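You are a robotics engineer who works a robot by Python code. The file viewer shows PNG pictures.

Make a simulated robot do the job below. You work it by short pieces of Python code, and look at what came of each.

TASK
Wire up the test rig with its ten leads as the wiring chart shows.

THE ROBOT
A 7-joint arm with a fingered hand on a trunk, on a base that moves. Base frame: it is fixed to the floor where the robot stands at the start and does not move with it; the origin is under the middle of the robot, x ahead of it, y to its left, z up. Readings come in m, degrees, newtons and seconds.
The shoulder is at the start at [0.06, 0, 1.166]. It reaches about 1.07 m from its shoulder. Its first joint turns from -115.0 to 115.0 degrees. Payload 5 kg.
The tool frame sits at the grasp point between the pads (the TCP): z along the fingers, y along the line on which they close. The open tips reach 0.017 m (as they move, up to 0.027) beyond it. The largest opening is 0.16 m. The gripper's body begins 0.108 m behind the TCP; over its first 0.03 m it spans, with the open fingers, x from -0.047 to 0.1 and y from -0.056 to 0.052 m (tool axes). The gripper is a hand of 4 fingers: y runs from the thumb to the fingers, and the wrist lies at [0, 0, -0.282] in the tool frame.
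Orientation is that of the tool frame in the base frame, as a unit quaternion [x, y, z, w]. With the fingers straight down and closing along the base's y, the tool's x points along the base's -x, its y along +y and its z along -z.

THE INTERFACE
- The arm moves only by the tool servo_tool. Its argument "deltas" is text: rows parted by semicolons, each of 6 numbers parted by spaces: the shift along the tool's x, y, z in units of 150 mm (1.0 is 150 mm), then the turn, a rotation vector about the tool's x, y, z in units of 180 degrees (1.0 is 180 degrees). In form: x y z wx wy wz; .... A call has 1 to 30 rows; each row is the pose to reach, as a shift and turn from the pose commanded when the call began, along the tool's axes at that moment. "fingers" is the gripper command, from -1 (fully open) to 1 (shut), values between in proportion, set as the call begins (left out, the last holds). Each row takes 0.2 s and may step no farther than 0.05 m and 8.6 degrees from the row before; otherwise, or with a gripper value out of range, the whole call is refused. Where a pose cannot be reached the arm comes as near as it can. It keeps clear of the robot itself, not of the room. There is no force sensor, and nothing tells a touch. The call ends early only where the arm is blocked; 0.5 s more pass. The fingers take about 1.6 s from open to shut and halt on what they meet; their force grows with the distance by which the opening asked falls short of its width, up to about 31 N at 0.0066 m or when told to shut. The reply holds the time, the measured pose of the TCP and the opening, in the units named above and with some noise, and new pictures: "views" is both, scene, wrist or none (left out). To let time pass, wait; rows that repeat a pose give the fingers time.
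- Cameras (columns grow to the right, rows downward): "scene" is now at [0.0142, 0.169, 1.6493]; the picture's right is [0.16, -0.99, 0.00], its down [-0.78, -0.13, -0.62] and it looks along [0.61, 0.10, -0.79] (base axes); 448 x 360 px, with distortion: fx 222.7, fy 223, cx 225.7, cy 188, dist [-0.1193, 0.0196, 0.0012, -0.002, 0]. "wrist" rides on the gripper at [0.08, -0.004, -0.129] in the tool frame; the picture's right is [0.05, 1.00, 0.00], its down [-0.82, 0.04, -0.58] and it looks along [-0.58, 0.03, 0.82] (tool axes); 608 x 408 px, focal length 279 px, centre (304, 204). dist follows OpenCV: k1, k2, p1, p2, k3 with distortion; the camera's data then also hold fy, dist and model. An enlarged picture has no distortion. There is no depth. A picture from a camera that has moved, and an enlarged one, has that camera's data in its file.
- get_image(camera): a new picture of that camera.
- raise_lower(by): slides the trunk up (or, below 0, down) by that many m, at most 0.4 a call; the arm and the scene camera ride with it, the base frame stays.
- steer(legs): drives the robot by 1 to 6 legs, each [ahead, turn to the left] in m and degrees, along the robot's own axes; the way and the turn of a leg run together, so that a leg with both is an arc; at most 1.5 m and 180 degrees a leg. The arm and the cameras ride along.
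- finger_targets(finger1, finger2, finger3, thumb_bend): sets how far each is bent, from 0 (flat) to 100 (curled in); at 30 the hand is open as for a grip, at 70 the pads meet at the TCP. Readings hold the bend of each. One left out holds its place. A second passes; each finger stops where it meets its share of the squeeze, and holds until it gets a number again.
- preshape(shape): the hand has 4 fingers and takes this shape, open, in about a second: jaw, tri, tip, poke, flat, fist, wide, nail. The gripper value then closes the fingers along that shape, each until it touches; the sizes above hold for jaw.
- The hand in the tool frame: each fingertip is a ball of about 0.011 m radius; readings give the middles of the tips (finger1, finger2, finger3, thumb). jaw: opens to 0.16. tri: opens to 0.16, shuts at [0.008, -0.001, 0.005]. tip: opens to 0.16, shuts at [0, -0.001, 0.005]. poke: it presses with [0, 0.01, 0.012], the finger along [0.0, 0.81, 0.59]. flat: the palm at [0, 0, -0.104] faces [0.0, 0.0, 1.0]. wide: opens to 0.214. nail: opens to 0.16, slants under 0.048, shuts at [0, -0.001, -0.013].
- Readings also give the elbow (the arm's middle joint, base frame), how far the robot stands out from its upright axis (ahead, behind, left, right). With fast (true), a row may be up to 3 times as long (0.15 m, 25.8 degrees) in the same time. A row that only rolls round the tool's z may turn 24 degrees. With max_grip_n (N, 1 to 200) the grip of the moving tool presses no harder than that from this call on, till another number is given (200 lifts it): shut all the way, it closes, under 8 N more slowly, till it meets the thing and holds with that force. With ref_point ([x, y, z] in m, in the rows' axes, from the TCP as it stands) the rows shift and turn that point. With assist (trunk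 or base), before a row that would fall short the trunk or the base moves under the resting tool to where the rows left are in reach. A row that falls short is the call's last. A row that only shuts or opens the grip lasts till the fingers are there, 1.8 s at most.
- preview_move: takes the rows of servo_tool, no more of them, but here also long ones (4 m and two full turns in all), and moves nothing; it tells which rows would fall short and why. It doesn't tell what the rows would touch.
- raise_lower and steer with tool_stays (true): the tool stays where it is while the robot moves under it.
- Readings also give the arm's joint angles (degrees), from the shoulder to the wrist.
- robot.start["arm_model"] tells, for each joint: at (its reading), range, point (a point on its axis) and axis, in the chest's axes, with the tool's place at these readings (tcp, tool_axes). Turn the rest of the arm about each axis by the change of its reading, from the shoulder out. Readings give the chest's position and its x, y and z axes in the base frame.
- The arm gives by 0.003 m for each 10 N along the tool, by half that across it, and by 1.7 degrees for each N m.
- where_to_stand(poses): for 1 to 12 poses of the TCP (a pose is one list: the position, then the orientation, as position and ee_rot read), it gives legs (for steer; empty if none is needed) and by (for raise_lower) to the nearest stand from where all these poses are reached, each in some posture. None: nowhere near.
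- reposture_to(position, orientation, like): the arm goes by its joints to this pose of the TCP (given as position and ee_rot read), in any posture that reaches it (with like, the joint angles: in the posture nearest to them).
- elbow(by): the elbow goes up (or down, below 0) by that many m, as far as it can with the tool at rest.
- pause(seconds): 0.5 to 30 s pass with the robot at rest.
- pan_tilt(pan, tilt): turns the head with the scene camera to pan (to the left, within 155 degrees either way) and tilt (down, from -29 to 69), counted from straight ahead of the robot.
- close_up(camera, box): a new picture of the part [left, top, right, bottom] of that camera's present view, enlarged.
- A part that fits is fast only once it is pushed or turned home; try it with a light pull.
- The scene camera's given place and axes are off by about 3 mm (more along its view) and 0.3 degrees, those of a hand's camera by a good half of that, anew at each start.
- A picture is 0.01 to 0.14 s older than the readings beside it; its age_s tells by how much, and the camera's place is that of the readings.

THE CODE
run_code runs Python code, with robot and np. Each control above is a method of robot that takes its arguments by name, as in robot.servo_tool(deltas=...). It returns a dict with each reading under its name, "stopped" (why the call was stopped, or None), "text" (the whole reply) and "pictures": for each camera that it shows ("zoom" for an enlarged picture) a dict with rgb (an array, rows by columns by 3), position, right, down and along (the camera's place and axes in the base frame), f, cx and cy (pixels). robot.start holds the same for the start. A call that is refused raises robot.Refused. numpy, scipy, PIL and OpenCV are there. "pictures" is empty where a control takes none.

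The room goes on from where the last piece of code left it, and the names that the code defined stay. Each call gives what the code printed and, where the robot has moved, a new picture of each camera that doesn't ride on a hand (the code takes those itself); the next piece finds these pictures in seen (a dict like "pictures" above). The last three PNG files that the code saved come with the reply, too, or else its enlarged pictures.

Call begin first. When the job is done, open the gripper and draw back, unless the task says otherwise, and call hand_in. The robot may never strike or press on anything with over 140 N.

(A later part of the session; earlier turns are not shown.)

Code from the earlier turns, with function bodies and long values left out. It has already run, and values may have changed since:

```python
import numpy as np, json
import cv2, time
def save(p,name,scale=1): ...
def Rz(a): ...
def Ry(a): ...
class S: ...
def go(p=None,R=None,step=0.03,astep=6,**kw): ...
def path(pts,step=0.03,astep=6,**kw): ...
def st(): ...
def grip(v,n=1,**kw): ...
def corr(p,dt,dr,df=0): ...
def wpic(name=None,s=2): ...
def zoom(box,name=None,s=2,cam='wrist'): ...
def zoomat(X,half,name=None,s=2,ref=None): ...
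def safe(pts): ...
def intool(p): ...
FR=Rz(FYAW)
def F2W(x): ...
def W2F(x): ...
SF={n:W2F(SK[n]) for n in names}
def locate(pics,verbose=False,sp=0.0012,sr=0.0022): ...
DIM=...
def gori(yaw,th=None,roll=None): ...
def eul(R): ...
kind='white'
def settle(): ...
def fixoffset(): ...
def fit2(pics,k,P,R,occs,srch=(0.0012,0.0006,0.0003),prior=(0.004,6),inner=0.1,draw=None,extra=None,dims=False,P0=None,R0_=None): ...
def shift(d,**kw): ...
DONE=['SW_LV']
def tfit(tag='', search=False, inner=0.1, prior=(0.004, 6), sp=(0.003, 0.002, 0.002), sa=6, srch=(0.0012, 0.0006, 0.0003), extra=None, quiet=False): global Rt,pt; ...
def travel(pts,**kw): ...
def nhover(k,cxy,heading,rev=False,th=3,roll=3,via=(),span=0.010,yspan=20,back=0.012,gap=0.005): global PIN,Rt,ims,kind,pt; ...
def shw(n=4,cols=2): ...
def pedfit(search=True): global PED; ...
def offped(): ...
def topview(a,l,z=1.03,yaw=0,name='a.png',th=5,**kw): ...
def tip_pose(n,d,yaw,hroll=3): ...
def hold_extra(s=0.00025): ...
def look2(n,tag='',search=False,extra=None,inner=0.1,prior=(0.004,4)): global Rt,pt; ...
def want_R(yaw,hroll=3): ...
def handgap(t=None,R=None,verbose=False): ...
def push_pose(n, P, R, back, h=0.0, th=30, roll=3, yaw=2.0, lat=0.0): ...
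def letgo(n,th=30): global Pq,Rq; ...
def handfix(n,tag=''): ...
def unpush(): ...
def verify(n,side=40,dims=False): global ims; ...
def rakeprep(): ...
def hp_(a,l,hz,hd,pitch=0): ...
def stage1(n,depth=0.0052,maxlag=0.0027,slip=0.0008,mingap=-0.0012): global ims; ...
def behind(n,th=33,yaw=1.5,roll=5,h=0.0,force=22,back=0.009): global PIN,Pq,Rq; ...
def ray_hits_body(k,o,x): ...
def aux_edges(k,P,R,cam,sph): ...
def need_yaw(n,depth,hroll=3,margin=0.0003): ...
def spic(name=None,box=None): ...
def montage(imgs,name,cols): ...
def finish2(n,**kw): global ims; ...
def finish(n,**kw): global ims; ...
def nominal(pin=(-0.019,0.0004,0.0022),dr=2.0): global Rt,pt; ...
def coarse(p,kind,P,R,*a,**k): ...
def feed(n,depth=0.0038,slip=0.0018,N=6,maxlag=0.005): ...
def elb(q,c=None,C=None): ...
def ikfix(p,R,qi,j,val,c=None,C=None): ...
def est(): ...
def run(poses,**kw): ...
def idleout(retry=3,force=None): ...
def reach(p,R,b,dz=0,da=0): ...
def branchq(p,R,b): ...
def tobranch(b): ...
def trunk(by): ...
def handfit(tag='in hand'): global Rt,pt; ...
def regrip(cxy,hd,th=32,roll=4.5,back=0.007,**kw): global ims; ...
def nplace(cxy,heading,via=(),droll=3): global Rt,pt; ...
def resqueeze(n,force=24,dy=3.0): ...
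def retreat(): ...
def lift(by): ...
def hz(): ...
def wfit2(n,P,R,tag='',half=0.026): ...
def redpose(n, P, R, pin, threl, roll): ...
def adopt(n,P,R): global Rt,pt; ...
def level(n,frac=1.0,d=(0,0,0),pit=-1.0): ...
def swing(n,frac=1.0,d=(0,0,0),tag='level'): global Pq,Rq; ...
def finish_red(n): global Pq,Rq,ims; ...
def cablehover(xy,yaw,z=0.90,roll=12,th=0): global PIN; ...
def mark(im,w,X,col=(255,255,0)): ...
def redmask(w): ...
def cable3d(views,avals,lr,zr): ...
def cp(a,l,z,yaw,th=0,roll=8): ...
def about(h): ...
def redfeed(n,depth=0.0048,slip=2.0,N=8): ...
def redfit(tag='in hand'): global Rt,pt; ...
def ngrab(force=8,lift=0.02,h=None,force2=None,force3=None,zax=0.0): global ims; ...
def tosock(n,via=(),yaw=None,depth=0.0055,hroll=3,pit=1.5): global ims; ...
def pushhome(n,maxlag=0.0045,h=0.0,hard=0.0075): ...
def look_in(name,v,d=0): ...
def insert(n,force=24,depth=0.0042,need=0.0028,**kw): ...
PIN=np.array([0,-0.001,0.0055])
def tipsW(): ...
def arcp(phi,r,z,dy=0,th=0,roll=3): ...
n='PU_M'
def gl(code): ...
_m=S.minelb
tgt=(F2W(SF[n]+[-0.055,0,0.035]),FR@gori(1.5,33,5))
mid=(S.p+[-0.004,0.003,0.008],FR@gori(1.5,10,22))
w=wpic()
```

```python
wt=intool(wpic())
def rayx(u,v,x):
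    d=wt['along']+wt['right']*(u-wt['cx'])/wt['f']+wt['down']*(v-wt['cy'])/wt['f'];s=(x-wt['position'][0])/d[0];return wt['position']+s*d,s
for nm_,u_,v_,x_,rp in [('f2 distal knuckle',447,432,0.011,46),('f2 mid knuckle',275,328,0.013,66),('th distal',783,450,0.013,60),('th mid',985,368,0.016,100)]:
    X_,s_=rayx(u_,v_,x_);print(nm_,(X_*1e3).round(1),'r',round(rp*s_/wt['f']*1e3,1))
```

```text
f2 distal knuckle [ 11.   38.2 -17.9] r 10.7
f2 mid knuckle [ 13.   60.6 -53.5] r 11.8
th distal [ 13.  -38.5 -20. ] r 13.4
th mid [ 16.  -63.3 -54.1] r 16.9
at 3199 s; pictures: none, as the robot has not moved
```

```python
nhover('red',(0.583,-0.475),-108,th=19,roll=1.5,back=0.0075)
ngrab(force=5,h=-0.0042,force2=15,force3=20)
shw();est()
```

```text
seen at [ 0.5846 -0.4725  0.8573] ypr [-108.5    1.2   -0. ] PIN [-14.9   0.8  34.3] f [-19.3  21.4  45.8] th [-19.1 -28.4  45.7] inl 111/115 sd 0.3
h 4.8 off [-1.6 -0.5  1. ] read [0.4 0.5 1.2] ypr [-108.5    1.1   -0. ] z 6.1 inl 111/113
h -4.2 off [ 0.4 -0.5  0.3] read [0.1 0.7 0.3] ypr [-108.6    0.9   -0. ] z 5.1 inl 110/113
shut 0.0047 [[-0.0006, 0.0117, -0.0121], [0.0002, -0.0153, -0.0137]]
lifted at [ 0.5851 -0.4733  0.8756] ypr [-108.4    0.8   -0. ] PIN [-18.3  -0.1  -3.5] f [-21.7  12.5   6.2] th [-23.  -15.9   7.8] inl 46/48 sd 1.1
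[1.0, 74.0, 4.0, 60.0] [[0.0, 0.0121, -0.011], [0.0004, -0.0163, -0.0136]]
q [45.7, 31.8, 11.2, 78.7, -47.8, 76.7, -28.6] elbow [ 0.294 -0.163  1.229] p [ 0.587 -0.469  0.871]
at 3212 s; pictures: scene, a.png
```

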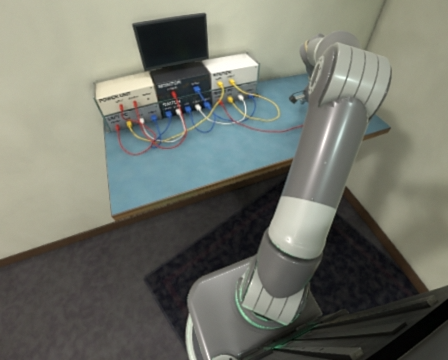

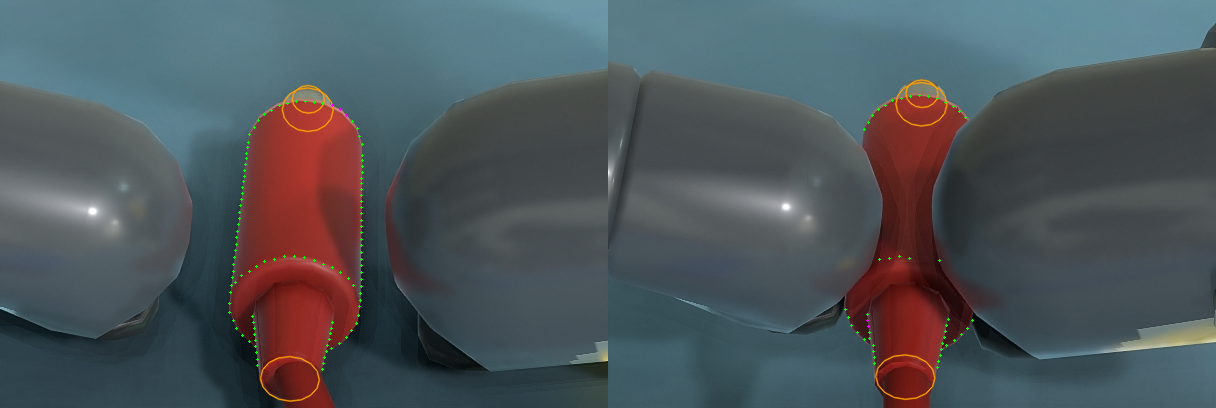

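```python
n='PU_R'
travel([hp_(0.59,-0.44,0.05,-106),hp_(0.61,-0.37,0.11,-70),hp_(0.64,-0.27,0.15,-30),hp_(0.66,-0.15,0.18,-3),hp_(0.68,-0.02,0.18,0),hp_(0.73,0.10,0.16,0)],step=0.015,astep=4)
settle();est()
w=wpic();save(w['rgb'],'w.png');spic('s.png',box=[80,50,280,210]);
ims=[];tfit('carried',prior=(0.0015,4));shw()
```

```text
q [27.2, 17.2, 47.2, 86.0, -39.9, 74.8, -87.5] elbow [ 0.26  -0.038  1.282] p [0.725 0.101 1.007]
carried at [0.73   0.1    1.0116] ypr [-0.2 -2.7  0. ] PIN [-18.4  -0.1  -3.5] f [-21.4  12.5   6.4] th [-22.8 -15.3   7.9] inl 46/49 sd 1.0
at 3225 s; pictures: scene, w.png, s.png, a.png
```

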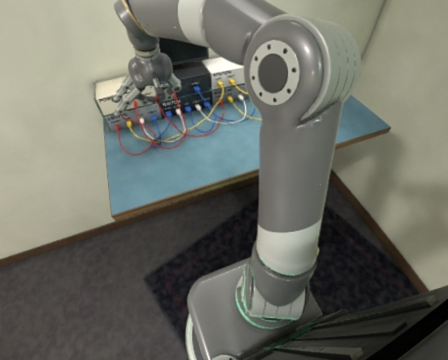

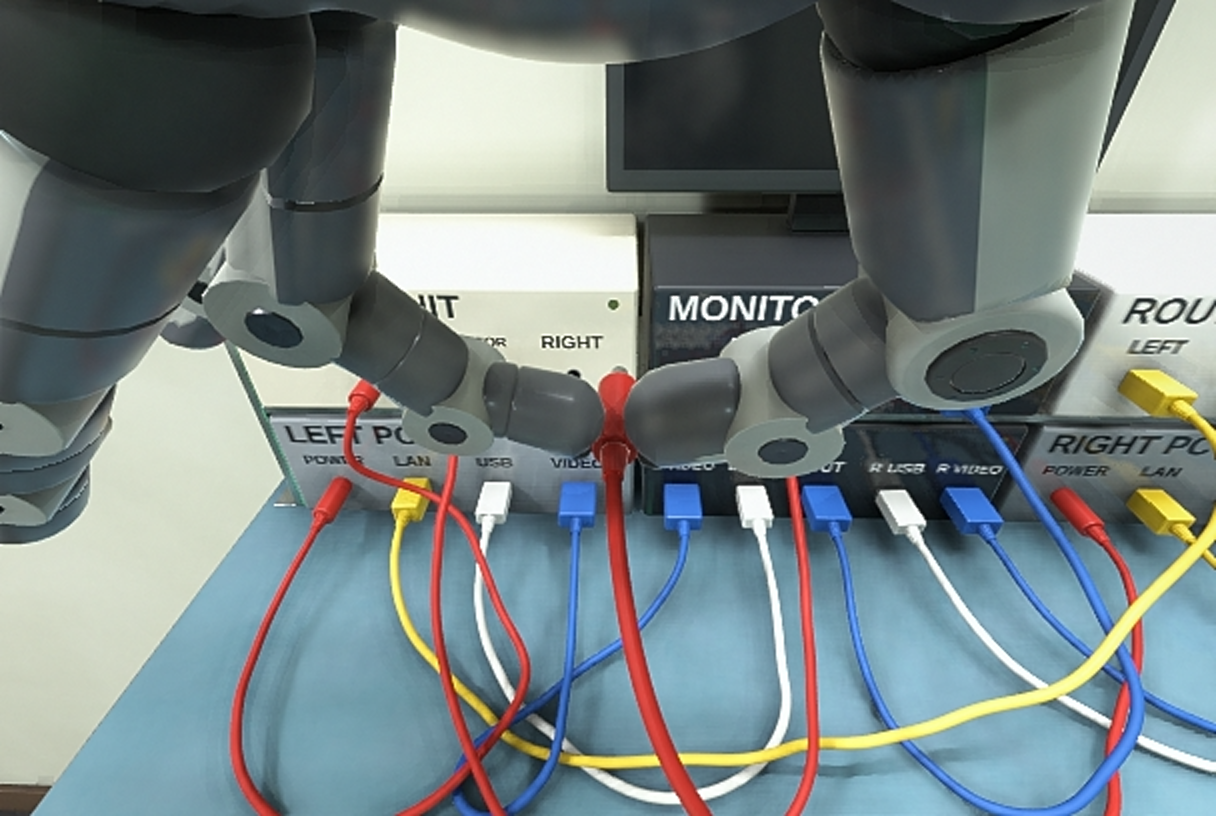

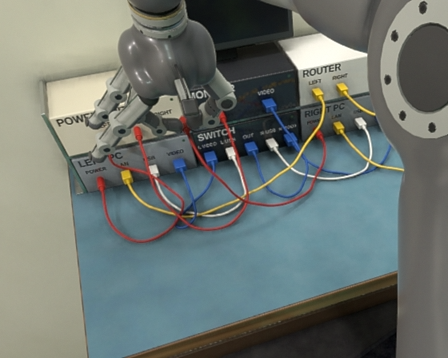

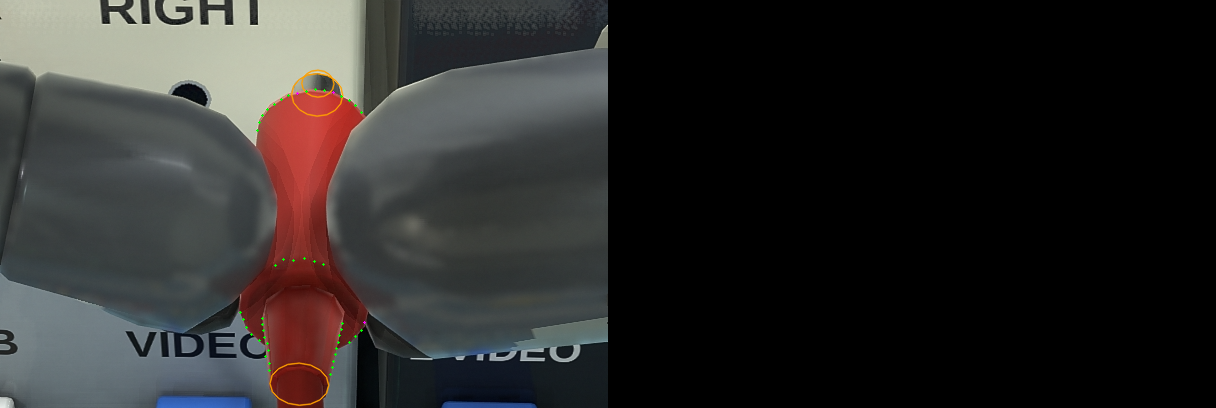

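```python
dt_,dr_,n_=locate([w]);wc=corr(w,dt_,dr_)
def onface(p,u,v):
    d=FR.T@(p['along']+p['right']*(u-p['cx'])/p['f']+p['down']*(v-p['cy'])/p['f']);o_=W2F(p['position']);return o_-d*o_[0]/d[0]
print(onface(wc,560,290),onface(wc,720,287),SF[n],SF['M_P'],SF['PU_M'])
ZTOP=onface(wc,560,290)[2]
def clear3(t,R):
    f=np.array(S.last['fingertips']);out=[]
    def boxd(X,r):
        q=W2F(t+R@X);dx=max(-q[0],0);dz=max(q[2]-ZTOP,0)
        return (np.hypot(dx,dz) if dx+dz>0 else max(-q[0],q[2]-ZTOP))-r
    out.append(boxd(f[2],0.0115));out.append(boxd(f[2]+[0,-0.012,-0.022],0.0135))
    def cyl(c,r,hw,nm):
        m=1
        for x in np.linspace(-hw,hw,9):
            q=W2F(t+R@(np.array(c)+[x,0,0]))-SF[nm];rad=0.006 if q[0]>-0.028 else (0.004 if q[0]>-0.038 else 0.0025)
            m=min(m,np.hypot(q[1],q[2])-r-rad)
        return m
    out.append(cyl([0,0.0382,-0.0179],0.0107,0.011,'PU_M'));out.append(cyl([0,-0.0633,-0.0541],0.017,0.016,'M_P'))
    return (np.array(out)*1e3).round(1)
S.pit=1.5
print(S.last['fingertips'])
for hr in (8,12,20,23,25,27,30):
    print(hr,[list(clear3(*tip_pose(n,(0.005,0,0),y_,hr))) for y_ in (0,2,5)])
```

```text
[0.         0.13205768 0.99706899] [0.         0.05820599 0.99898324] [0.        0.1277098 0.9511   ] [0.         0.03261606 0.9511    ] [0.         0.17787222 0.9511    ]
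[[0.0298, 0.1265, -0.0164], [0.0, 0.0121, -0.011], [-0.0306, 0.1208, -0.011], [0.0007, -0.0156, -0.0136]]
8 [[np.float64(-13.5), np.float64(-6.7), np.float64(4.9), np.float64(22.2)], [np.float64(-9.4), np.float64(-3.7), np.float64(5.9), np.float64(20.9)], [np.float64(-3.2), np.float64(1.2), np.float64(8.1), np.float64(19.2)]]
12 [[np.float64(-13.3), np.float64(-0.6), np.float64(7.6), np.float64(17.2)], [np.float64(-9.2), np.float64(1.1), np.float64(8.5), np.float64(15.8)], [np.float64(-3.2), np.float64(4.6), np.float64(10.7), np.float64(14.0)]]
20 [[np.float64(-1.9), np.float64(12.2), np.float64(13.1), np.float64(7.9)], [np.float64(-1.6), np.float64(13.0), np.float64(14.0), np.float64(6.3)], [np.float64(1.1), np.float64(14.9), np.float64(16.2), np.float64(4.2)]]
23 [[np.float64(3.7), np.float64(16.7), np.float64(15.2), np.float64(4.6)], [np.float64(3.9), np.float64(17.4), np.float64(16.1), np.float64(3.3)], [np.float64(5.7), np.float64(19.0), np.float64(18.3), np.float64(1.0)]]
25 [[np.float64(7.4), np.float64(19.7), np.float64(16.6), np.float64(2.1)], [np.float64(7.5), np.float64(20.3), np.float64(17.5), np.float64(1.4)], [np.float64(9.0), np.float64(21.7), np.float64(19.7), np.float64(-1.0)]]
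27 [[np.float64(11.0), np.float64(22.5), np.float64(18.0), np.float64(-0.3)], [np.float64(11.1), np.float64(23.1), np.float64(18.9), np.float64(-1.1)], [np.float64(12.3), np.float64(24.3), np.float64(21.1), np.float64(-2.8)]]
30 [[np.float64(16.2), np.float64(26.6), np.float64(20.1), np.float64(-3.7)], [np.float64(16.3), np.float64(27.1), np.float64(21.0), np.float64(-4.5)], [np.float64(17.2), np.float64(28.1), np.float64(23.2), np.float64(-6.1)]]
at 3225 s; pictures: none, as the robot has not moved
```

```python
ZTOP=0.9995
S.nosearch=True;S.pit=1.0
tg=tip_pose(n,(-0.055,0,0.035),0,24.5)
tosock(n,via=[tg],yaw=0,hroll=24.5,pit=1.0)
shw();est();print(clear3(S.t,S.Rt),clear3(*tip_pose(n,(0.005,0,0),0,24.5)))
w=wpic();save(w['rgb'],'w.png');spic('s.png',box=[120,60,200,124]);
```

```text
arrive tip [-12.72   1.29   1.8 ] ypr [-0.  -0.5 23.1] PIN [-18.4  -0.2  -3.5] lag [1.3 1.2 1. ] gap 3.9 inl 48/48 sd 1.1 N 27
near tip [-5.88 -0.44  1.57] ypr [ 0.  -0.9 22.9] PIN [-18.3  -0.2  -3.6] lag [ 0.2 -0.4  0.8] gap -2.5 inl 48/48 sd 1.1 N 27
h [-3.5 -3.5 -3.6] yaw 0
q [29.5, 35.9, 49.0, 75.5, -25.1, 65.4, -93.4] elbow [ 0.354 -0.097  1.217] p [0.817 0.129 0.949]
[ 7.8 21.5 18.5  4.4] [ 4.2 16.6 16.4  3.4]
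at 3230 s; pictures: scene, a.png, w.png, s.png
```

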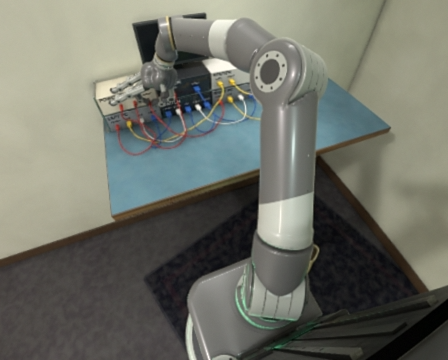

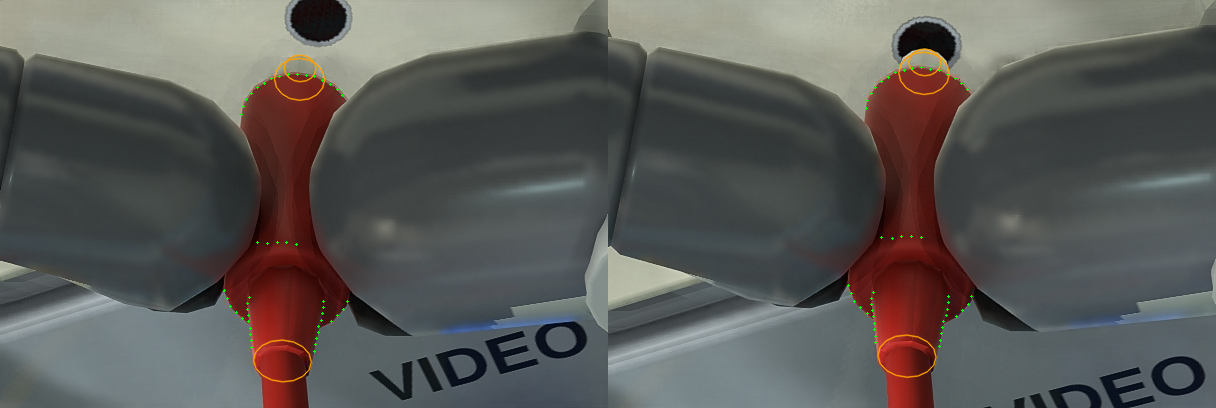

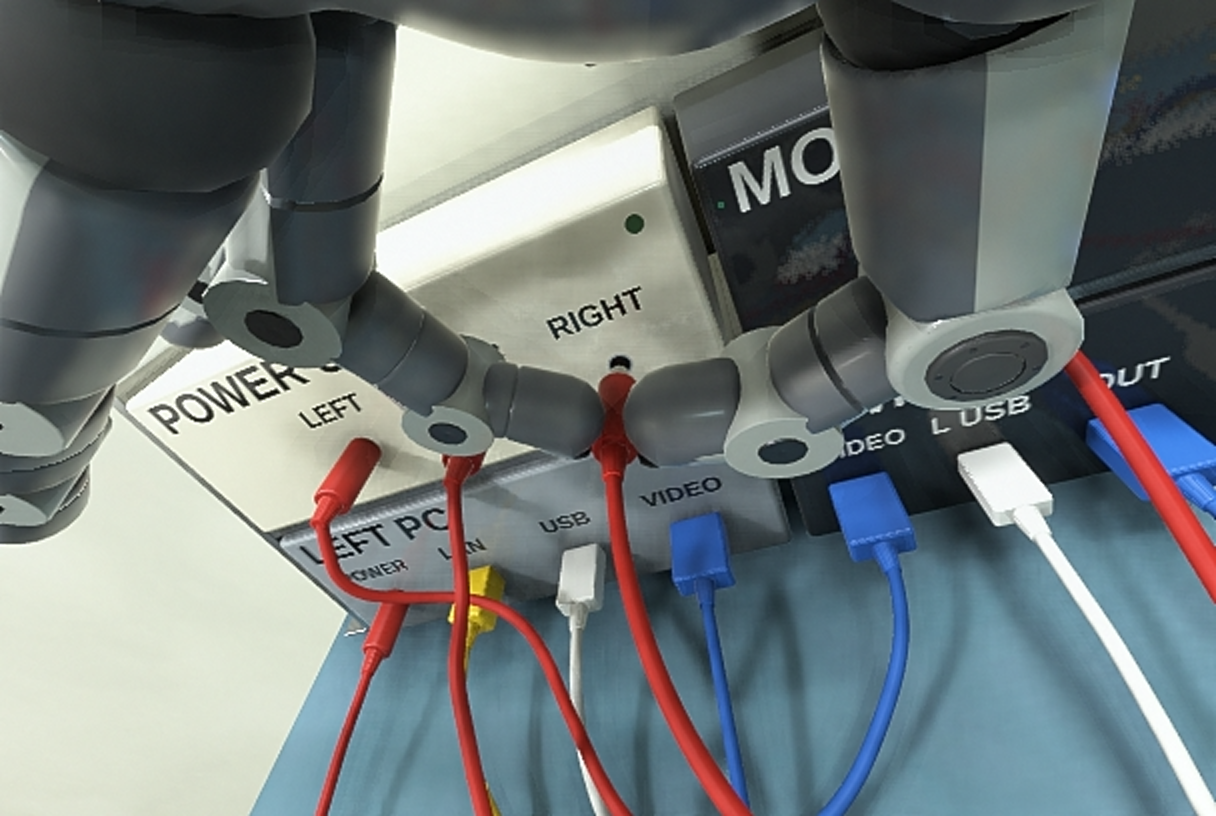

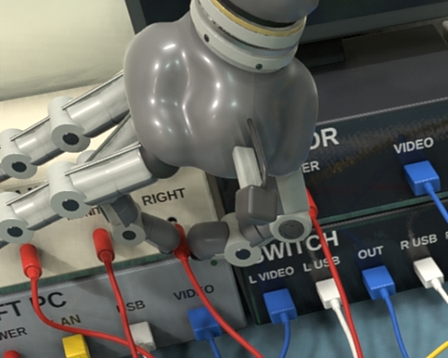

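```python
ok=stage1(n,depth=0.0035,maxlag=0.0045,slip=0.0006,mingap=-0.03)
ims=ims[-4:];shw();print(clear3(S.t,S.Rt))
```

```text
line tip [-4.44  0.29  0.54] ypr [ 0.  -1.1 23.3] PIN [-18.3  -0.2  -3.5] lag [-1.5  0.3  0.2] gap -3.7 inl 47/47 sd 0.3 N 28
in0 tip [-2.59 -0.45  0.35] ypr [ 0.  -1.1 23.3] PIN [-18.3  -0.2  -3.6] lag [ 0.1 -0.5  0. ] gap -5.6 inl 46/48 sd 0.5 N 28
in1 tip [-1.16 -0.1   0.48] ypr [-0.6 -2.9 23.3] PIN [-18.4  -0.2  -3.6] lag [-0.3 -0.2 -0.7] gap -6.9 inl 49/49 sd 0.5 N 29
in2 tip [ 0.52 -0.11  0.51] ypr [-0.7 -2.5 23.4] PIN [-18.4  -0.2  -3.6] lag [-0.3 -0.2 -0.2] gap -8.7 inl 49/49 sd 0.5 N 28
in3 tip [ 1.21 -0.07  0.57] ypr [-2.4 -3.4 23.5] PIN [-18.   -0.1  -3.6] lag [-0.3  0.6 -0.3] gap -10.2 inl 52/52 sd 0.5 N 28
in4 tip [ 1.15 -0.07  0.69] ypr [-2.5 -2.8 23.5] PIN [-17.1  -0.   -3.5] lag [-0.8  0.7  0.3] gap -11.0 inl 53/55 sd 0.5 N 28
slides
stage 1 False
[ 4.9 17.7 16.5  3.8]
at 3236 s; pictures: scene, a.png
```

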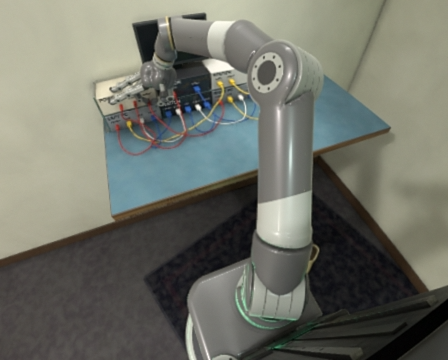

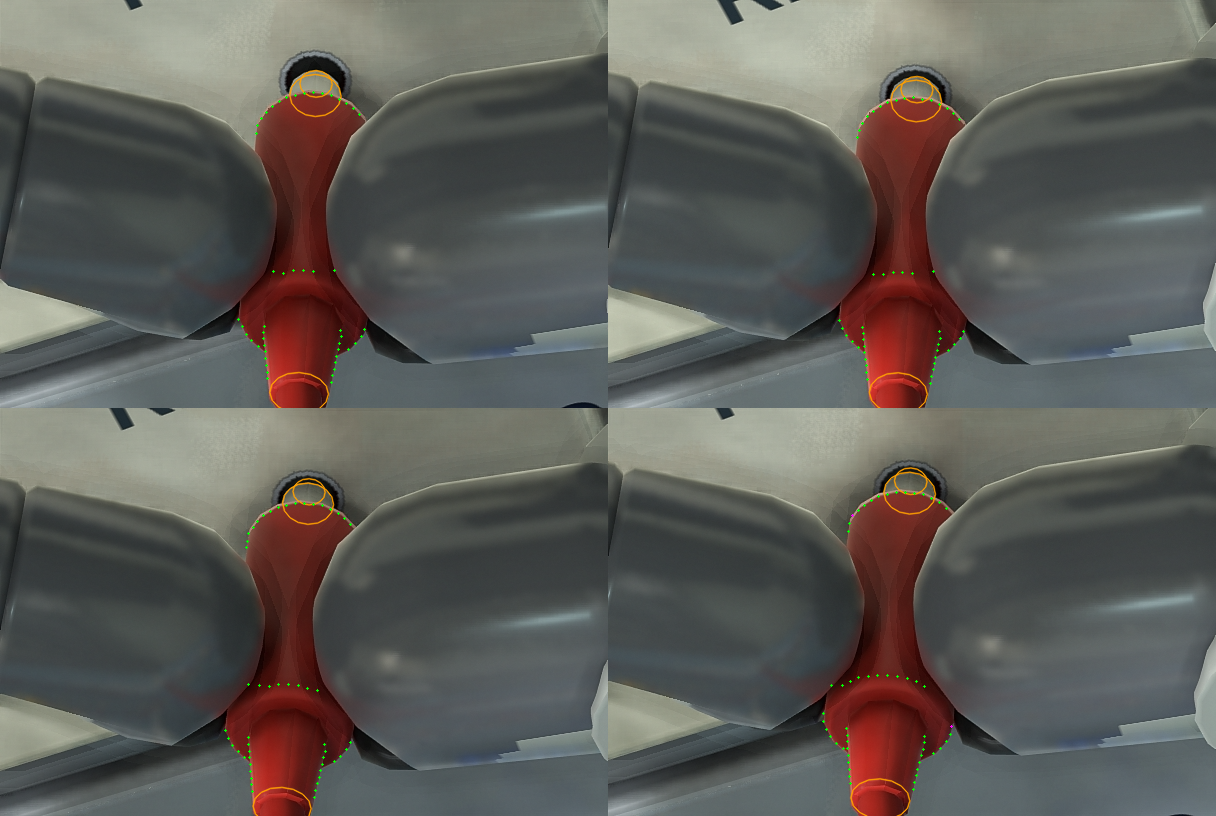

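```python
ims=[];Pq,Rq=S.P,S.Rq
y_,p_,_=eul(Rq);TT=np.array([DIM[kind]['T'],0,0]);tip=Pq+Rq@TT;Rq=Rz(y_)@Ry(p_);Pq=tip-Rq@TT
Pq,Rq=wfit2(n,Pq,Rq,'refit')
for k in range(4):
    if (Pq+Rq@TT)[0]>0.003: break
    y_,p_,_=eul(Rq)
    shift([0.0012,np.clip(y_*0.0002,-0.0005,0.0005),np.clip(-p_*0.00015,-0.0005,0.0005)])
    Pq,Rq=wfit2(n,Pq,Rq,'feed%d'%k);print(clear3(S.t,S.Rt))
    if (Rq.T@(W2F(S.t+S.Rt@PIN)-SF[n]-Pq))[0]>-0.0125: break
ims=ims[-4:];shw()
```

```text
refit tip [2.36 0.12 0.2 ] ypr [-3.2 -4.   0.3] PIN [-18.3   0.8  -2.1] lag [-0.8  0.7  0.3] gap -11.0 inl 53/55 sd 0.7 N 28
feed0 tip [2.69 0.09 0.14] ypr [-3.8 -4.7  0.6] PIN [-17.7   0.7  -1.8] lag [-1.1  1.4 -0.3] gap -12.0 inl 61/63 sd 0.7 N 29
[ 4.9 17.4 15.7  3.8]
feed1 tip [3.2  0.11 0.01] ypr [-2.8 -4.3  1.1] PIN [-16.1   0.3  -0.9] lag [-0.3  1.   0.3] gap -13.7 inl 63/65 sd 0.6 N 30
[ 5.9 18.2 17.1  3.5]
at 3238 s; pictures: scene, a.png
```

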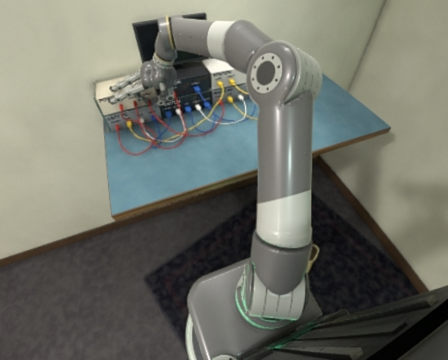

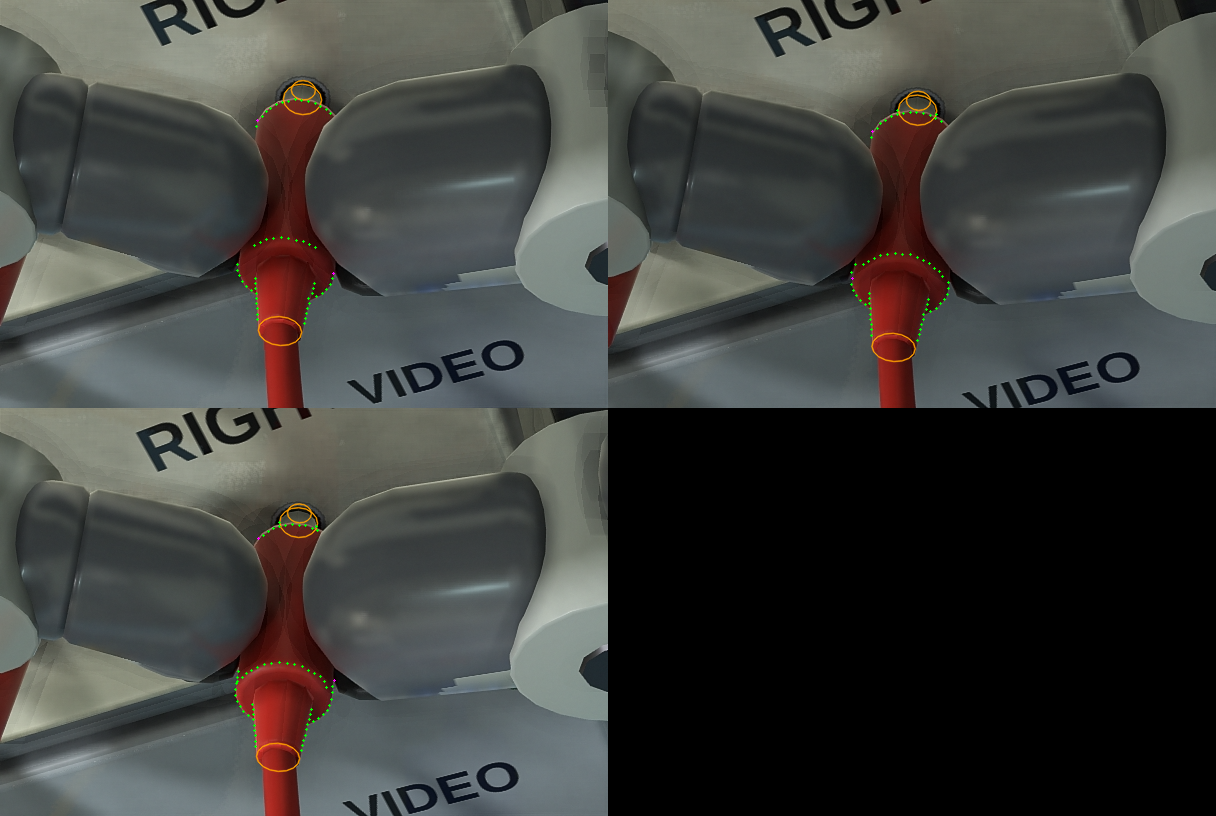

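```python
ims=[]
shift([0.0013,-0.0003,0.0002]);Pq,Rq=wfit2(n,Pq,Rq,'feed')
S.nosearch=False
go(S.p+FR@np.array([min(S.lag[0]+0.0003,0),S.lag[1]*0.7,S.lag[2]*0.7]),step=0.002)
grip(1-(DIM[kind]['W']+0.002)/0.08,2,max_grip_n=200);Pq,Rq=wfit2(n,Pq,Rq,'let go');fixoffset()
print(S.last['fingertips'],clear3(S.t,S.Rt))
shw()
```

```text
feed tip [3.01 0.05 0.05] ypr [-2.6 -4.   1.1] PIN [-15.9   0.4  -1.1] lag [-1.6  1.2  0.1] gap -13.6 inl 63/65 sd 0.6 N 30
let go tip [2.96 0.14 0.07] ypr [-1.8 -7.5  1. ] PIN [-15.4   1.7   0.2] lag [ 0.2  1.3 -0.1] gap 13.1 inl 84/96 sd 0.4 N 30
[[0.0299, 0.1248, -0.0157], [-0.0004, 0.0171, -0.0112], [-0.0301, 0.1243, -0.0154], [0.0003, -0.0193, -0.015]] [10.8 23.2 16.4  3.9]
at 3241 s; pictures: scene, a.png
```

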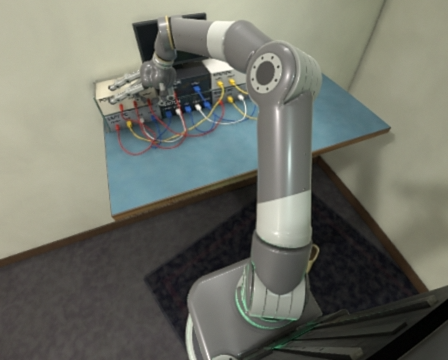

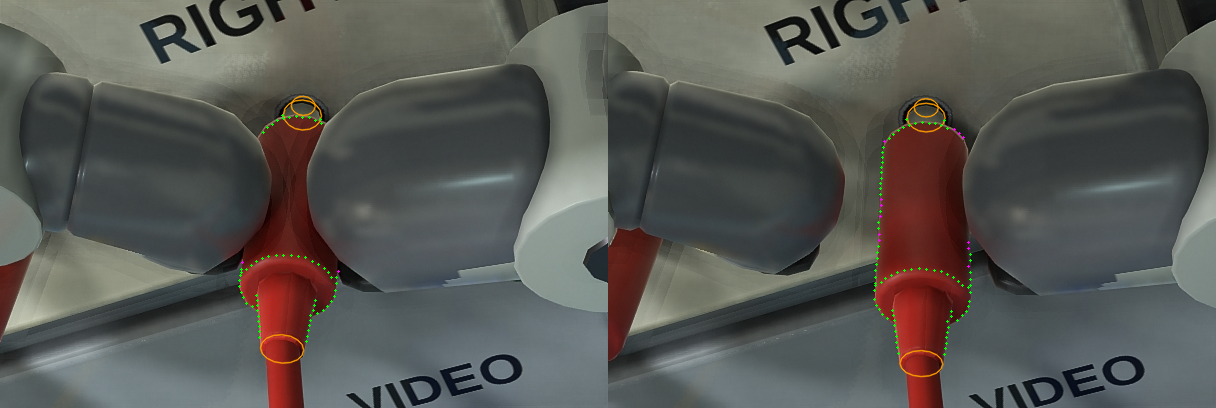

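```python
ims=[]
go(S.p+S.R@[0,-0.0012,-0.002],step=0.002);Pq,Rq=wfit2(n,Pq,Rq,'eased');fixoffset()
go(S.p+S.R@[0,0,-0.014],step=0.004);Pq,Rq=wfit2(n,Pq,Rq,'up');fixoffset()
go(S.p+[-0.025,0,0.012],step=0.008)
y_,p_,_=eul(Rq);Rq=Rz(y_)@Ry(p_)
if (Pq+Rq@TT)[0]>0.0018:
    behind(n)
shw();est()
```

```text
eased tip [ 3.63  0.04 -0.13] ypr [-2.6 -8.4  1.5] PIN [-16.7  -0.9   1.7] lag [-0.2 -0.4 -0.6] gap 13.9 inl 96/110 sd 0.4 N 33
up tip [ 3.35  0.07 -0.07] ypr [-2.2 -8.   1.5] PIN [-18.6  -6.8  14.7] lag [ 0.3 -0.6  0.7] gap 18.1 inl 104/118 sd 0.4 N 36
behind tip [3.8  0.24 0.43] ypr [-2.3 -9.1  0. ] PIN [-35.2  -0.2  13.3] lag [ 1.3  0.4 -0.4] f3 27.4 inl 108/113 sd 0.3 N 30
placed PIN [-42.7   1.5  -7.7] lag [-1.4 -0.6 -0.9] gap 20.8 [[-0.0002, 0.0175, 0.0062], [-0.0002, -0.0207, 0.0043]]
q [21.3, 22.6, 40.8, 91.5, -38.1, 46.3, -73.9] elbow [ 0.295 -0.038  1.267] p [0.807 0.128 0.95 ]
at 3258 s; pictures: scene, a.png
```

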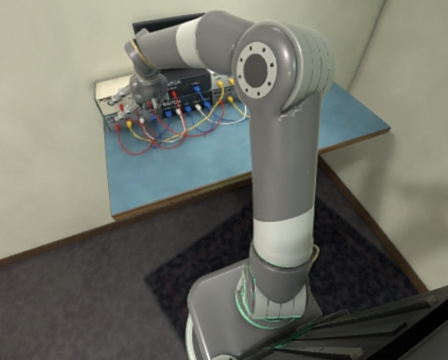

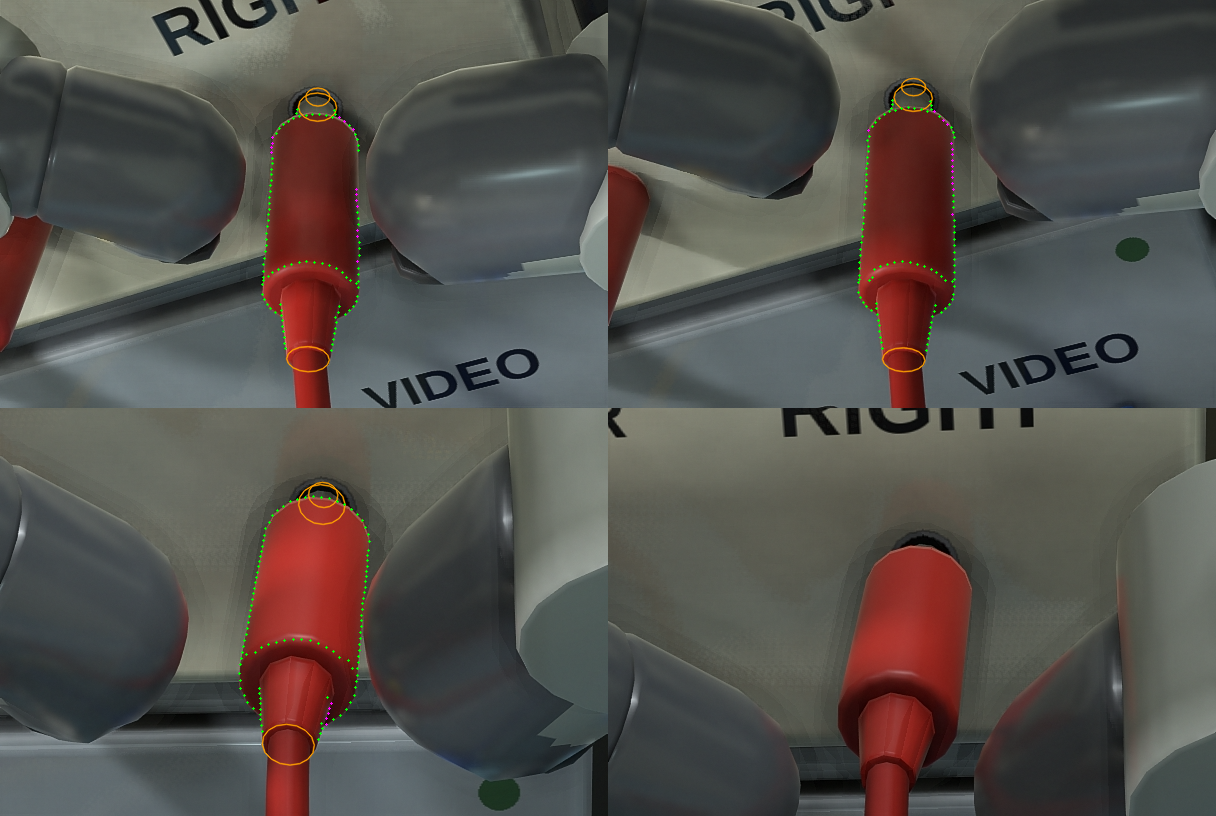

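```python
ims=[];pushhome(n);keep=ims[-1:];unpush();P=verify(n,0);ims=keep+ims;shw()
if P[0]>-0.0011 and n not in DONE: DONE.append(n)
print(len(DONE));est()
```

```text
start PIN [-42.9   1.5  -7.6] lag [-1.6 -0.5 -0.7] gap 21.0 [[0.0, 0.0105, 0.0069], [0.0003, -0.0113, 0.0049]]
l0 PIN [-43.    0.8  -4.7] lag [-1.7 -0.2 -0.4] gap 21.1 [[0.0, 0.0105, 0.0069], [0.0003, -0.0113, 0.0049]]
l1 PIN [-43.    0.1  -2. ] lag [-1.7 -0.3 -0.1] gap 21.4 [[0.0, 0.0105, 0.0069], [0.0003, -0.0113, 0.0049]]
p0 PIN [-42.6   0.6  -1. ] lag [-3.3  0.2 -0.2] gap 21.0 [[0.0, 0.0105, 0.0069], [0.0003, -0.0113, 0.0049]]
p1 PIN [-40.8   0.3  -0.9] lag [-3.5  0.3 -0.6] gap 19.0 [[0.0, 0.0105, 0.0069], [0.0006, -0.0123, 0.0037]]
p2 PIN [-39.9   0.7   0.6] lag [-4.6  0.8  0.5] gap 18.0 [[0.0, 0.0108, 0.0062], [0.0006, -0.0123, 0.0037]]
p3 PIN [-37.6   0.3  -0.5] lag [-4.3  0.7 -0.3] gap 15.7 [[0.0, 0.0108, 0.0062], [0.0006, -0.0123, 0.0037]]
p4 PIN [-35.7  -0.9   0.5] lag [-4.4 -0.3  0.4] gap 13.8 [[0.0, 0.0108, 0.0062], [0.0006, -0.0123, 0.0037]]
p5 PIN [-35.2  -1.   -0.5] lag [-5.9 -0.9 -0.3] gap 13.2 [[0.0, 0.0108, 0.0062], [0.0006, -0.0123, 0.0037]]
bottomed
locate n 31 rms 0.44 [ 0.29 -0.33 -0.11] [ 0.09 -0.01 -0.04]
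PU_R shoulder [0.67 0.24 0.3 ] [0.7 0.5 0. ] {'n': 110, 'inl': 105, 'rms': 0.039, 'sd': 0.35}
20
q [21.8, 21.4, 41.3, 89.2, -37.3, 49.5, -76.7] elbow [ 0.288 -0.037  1.271] p [0.806 0.125 0.975]
at 3272 s; pictures: scene, a.png
```

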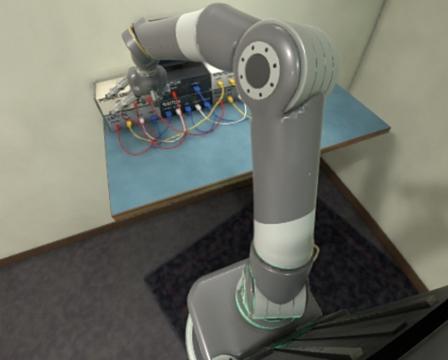

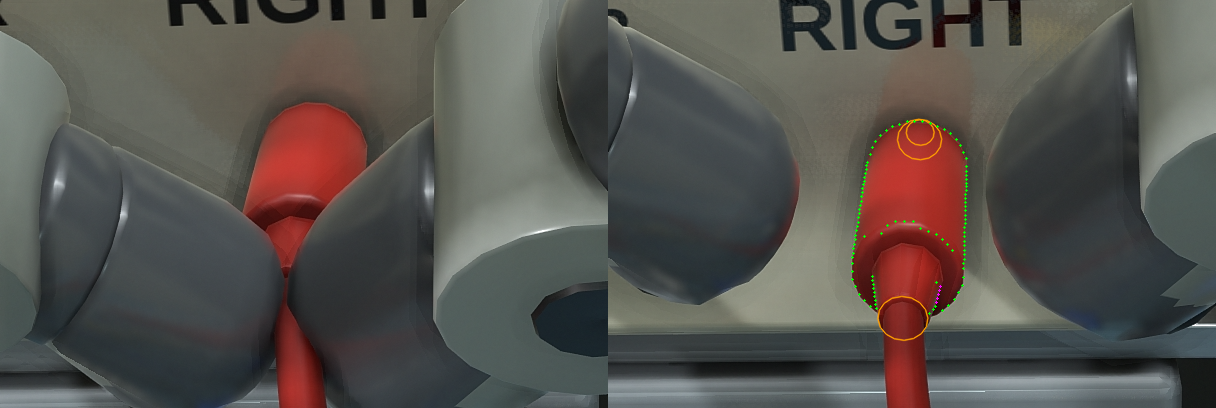

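```python
retreat()
print(list(SF))
KIND={k:('red' if k in('LP_P','RP_P','PU_L','PU_M','PU_R','M_P') else 'yel' if k in('LP_L','RP_L','R_L','R_R') else 'white' if k in('LP_U','RP_U','SW_LU','SW_RU') else 'blue') for k in SF}
print(KIND,list(DIM))
w=wpic();save(w['rgb'],'w.png');est()
```

```text
['PU_L', 'PU_M', 'PU_R', 'LP_P', 'LP_L', 'LP_U', 'LP_V', 'SW_LV', 'SW_LU', 'M_P', 'SW_O', 'M_V', 'SW_RU', 'SW_RV', 'R_L', 'RP_P', 'RP_L', 'RP_U', 'R_R', 'RP_V']
{'PU_L': 'red', 'PU_M': 'red', 'PU_R': 'red', 'LP_P': 'red', 'LP_L': 'yel', 'LP_U': 'white', 'LP_V': 'blue', 'SW_LV': 'blue', 'SW_LU': 'white', 'M_P': 'red', 'SW_O': 'blue', 'M_V': 'blue', 'SW_RU': 'white', 'SW_RV': 'blue', 'R_L': 'yel', 'RP_P': 'red', 'RP_L': 'yel', 'RP_U': 'white', 'R_R': 'yel', 'RP_V': 'blue'} ['blue', 'white', 'yel', 'red']
q [29.2, 7.5, 45.2, 91.3, -26.2, 58.9, -87.8] elbow [ 0.202 -0.013  1.298] p [0.736 0.125 1.065]
at 3274 s; pictures: scene, w.png
```

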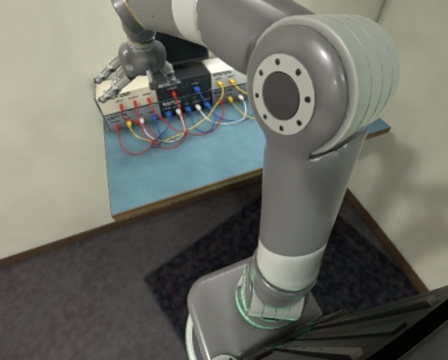

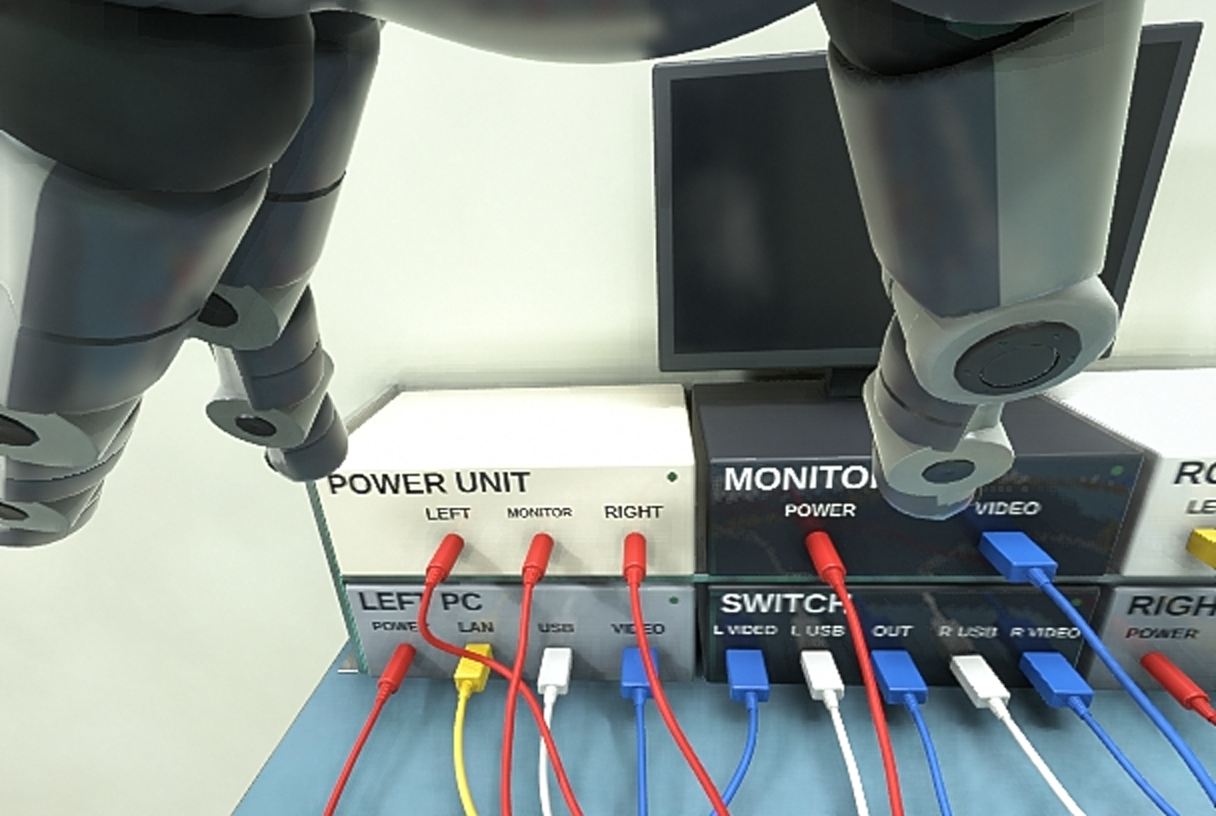

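```python
def sweep(stations,names=None,a=0.785,z=1.005,th=12,reach_=0.052):
    V={k:[] for k in (names or SF)}
    for l_ in stations:
        travel([(np.array([a,l_,z]),gori(0,th,3))],step=0.02);settle()
        w_=wpic();zm=zoom([400,90,880,412],None,1);zs={}
        for k in V:
            if abs(SF[k][1]-l_)<reach_: zs[k]=zoomat(F2W(SF[k]+[-0.014,0,0]),0.024,ref=w_,s=1)
        for q in [zm]+list(zs.values()):
            for k_ in('position','right','down','along'): q[k_]=w_[k_]
        dt,dr_,N=locate([w_,zm]+list(zs.values()))
        for k in zs: V[k].append(corr(zs[k],dt,dr_))
    return V
def judge(V):
    out={};pics={}
    for k,views in V.items():
        if not views: print(k,'no view');continue
        dr=[]
        Pw,Rw,info=fit2(views,KIND[k],F2W(SF[k]+[-0.0004,0,0]),FR,[[] for v in views],srch=(0.002,0.0012,0.0006,0.0003),draw=dr,inner=0.05,extra=(lambda Pn,Rn,k=k:2*(W2F(Pn+Rn@[0.004,0,0])-SF[k])[1:]/0.0004))
        P=W2F(Pw)-SF[k];out[k]=P;print('%-6s'%k,len(views),'shoulder',(P*1e3).round(1),eul(FR.T@Rw).round(1),'%d/%d'%(info['inl'],info['n']))
        im=cv2.resize(min(views,key=lambda v:abs(v['position'][1]-SF[k][1]))['rgb'],(304,204));cv2.putText(im,k,(4,16),0,0.55,(255,0,255),2);pics[k]=im
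    return out,pics
def mosaic(pics,name,cols=5):
    L=list(pics.values());L+=[np.zeros_like(L[0])]*((-len(L))%cols)
    save(np.vstack([np.hstack(L[i:i+cols]) for i in range(0,len(L),cols)]),name)
print({k:round(SF[k][1]*1e3) for k in SF})
V1=sweep([0.27,0.22,0.17,0.12,0.07,0.02,-0.03,-0.08,-0.13,-0.18,-0.23,-0.28])
res1,pics1=judge(V1);mosaic(pics1,'m.png');est()
```

```text
{'PU_L': 228, 'PU_M': 178, 'PU_R': 128, 'LP_P': 270, 'LP_L': 224, 'LP_U': 176, 'LP_V': 128, 'SW_LV': 68, 'SW_LU': 28, 'M_P': 33, 'SW_O': -12, 'M_V': -57, 'SW_RU': -52, 'SW_RV': -92, 'R_L': -152, 'RP_P': -151, 'RP_L': -197, 'RP_U': -245, 'R_R': -202, 'RP_V': -292}
PU_L   2 shoulder [ 0.6 -0.  -0.1] [ 0.1  0.1 -0. ] 213/227
PU_M   2 shoulder [0.4 0.1 0.1] [-0.6  0.4 -0. ] 207/227
PU_R   2 shoulder [0.4 0.2 0.2] [0.9 0.6 0. ] 222/227
LP_P   2 shoulder [ 0.  -0.1  0. ] [ 0.  -0.2  0. ] 224/228
LP_L   2 shoulder [-0.2  0.1  0.1] [ 0.1 -0.3 -1. ] 214/231
LP_U   2 shoulder [ 0.4  0.2 -0.8] [-0.1 -1.6  0.1] 165/192
LP_V   2 shoulder [-0.5  0.2  0.5] [ 0.3 -0.5 -0.1] 227/262
SW_LV  2 shoulder [-0.6  0.4  0.3] [-1.2 -2.2 -1.3] 258/281
SW_LU  2 shoulder [ 0.2  0.4 -0.3] [ 0.1 -0.3 -1.8] 171/205
M_P    2 shoulder [0.3 0.1 0.4] [ 0.1 -1.3  0. ] 220/226
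SW_O   2 shoulder [-0.3  0.3  0.4] [-0.1 -0.6 -0.6] 255/276
M_V    2 shoulder [0.  0.3 0.2] [ 0.3 -0.1 -0.2] 276/279
SW_RU  2 shoulder [-2.  -0.2  0.5] [ 4.3 -2.6  0.8] 188/226
SW_RV  2 shoulder [ 0.2  0.  -0. ] [-0.1 -1.3 -0.1] 252/279
R_L    2 shoulder [-0.2  0.2  0.3] [-0.2  1.3  0.8] 236/249
RP_P   2 shoulder [0.1 0.1 0.6] [-0.2 -0.1  0. ] 203/212
RP_L   2 shoulder [-0.3  0.3  0.4] [ 0.2 -0.1  0.7] 214/235
RP_U   2 shoulder [-0.5  0.3  0.7] [0.  0.8 1.7] 211/246
R_R    2 shoulder [-0.3  0.2  0.3] [0.1 0.7 0. ] 228/249
RP_V   1 shoulder [-0.4  0.2  0.6] [-0.4  0.9 -0.5] 122/142
q [39.0, 43.9, 32.8, 41.3, -50.1, 106.9, -140.4] elbow [ 0.363 -0.164  1.174] p [ 0.785 -0.28   1.005]
at 3293 s; pictures: scene, m.png
```

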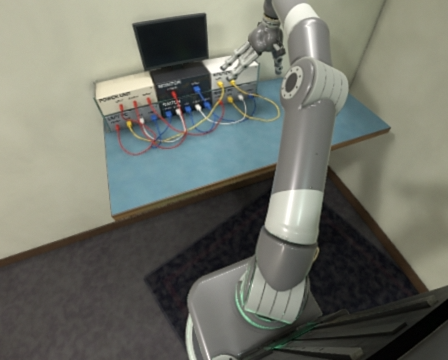

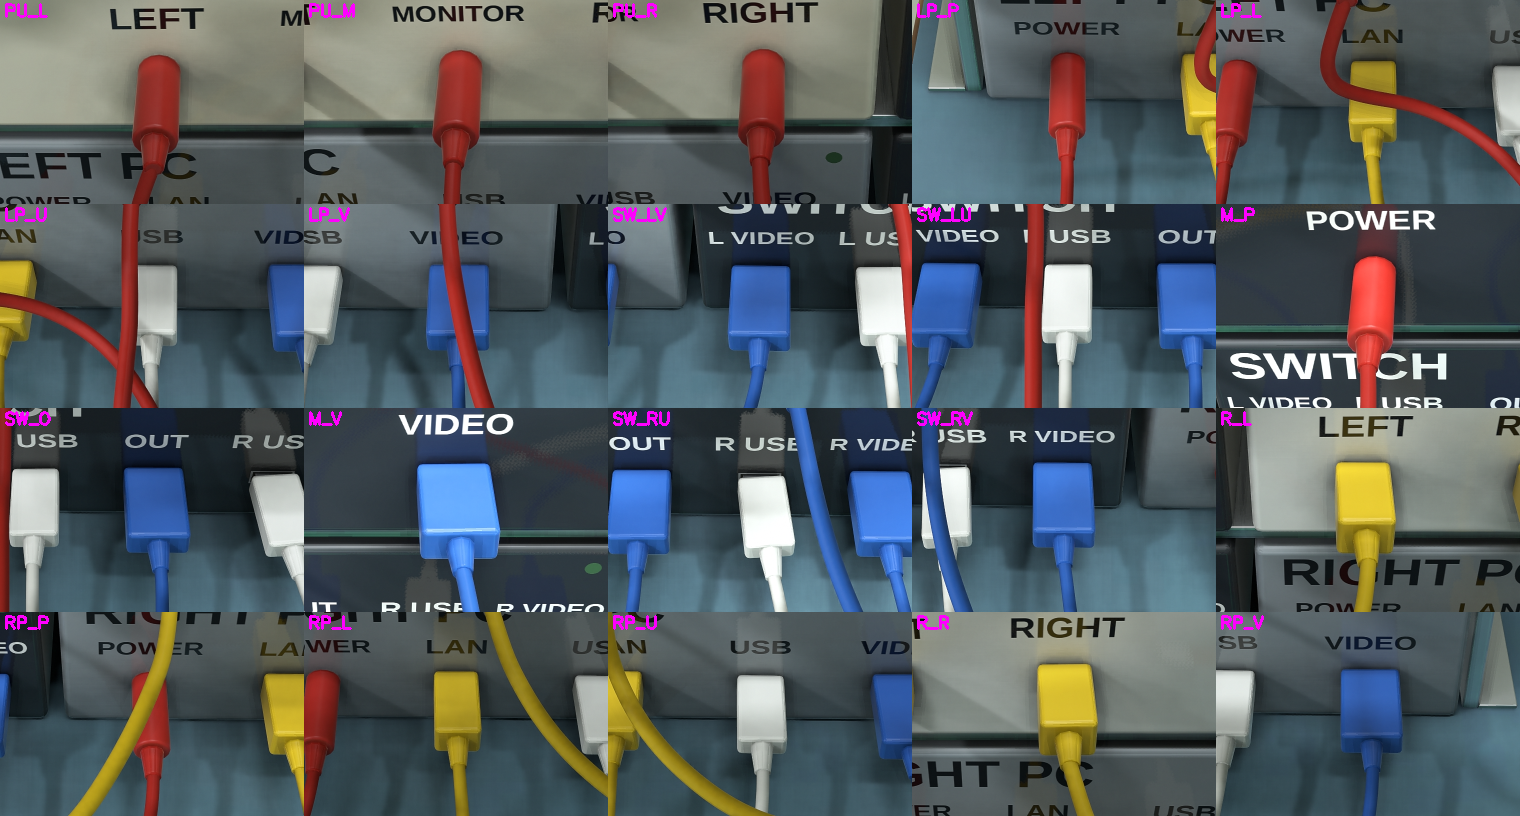

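```python
DONE.remove('SW_RU')
n='SW_RU';kind='white'
vs=[]
for l_ in (-0.11,-0.05,0.0):
    travel([(np.array([0.74,l_,0.99]),gori(0,15,3))],step=0.02);settle()
    w_=wpic();dt,dr_,N=locate([w_]);vs.append(corr(w_,dt,dr_))
save(vs[1]['rgb'],'w.png');save(np.hstack([vs[0]['rgb'][300:,300:1100],vs[2]['rgb'][300:,400:1200]]),'w2.png')
print(DIM['white'])
```

```text
{'L': 0.02562, 'W': 0.0157, 'H': 0.00885, 'T': 0.01, 'w': 0.012, 'h': 0.0045}
at 3299 s; pictures: scene, w.png, w2.png
```

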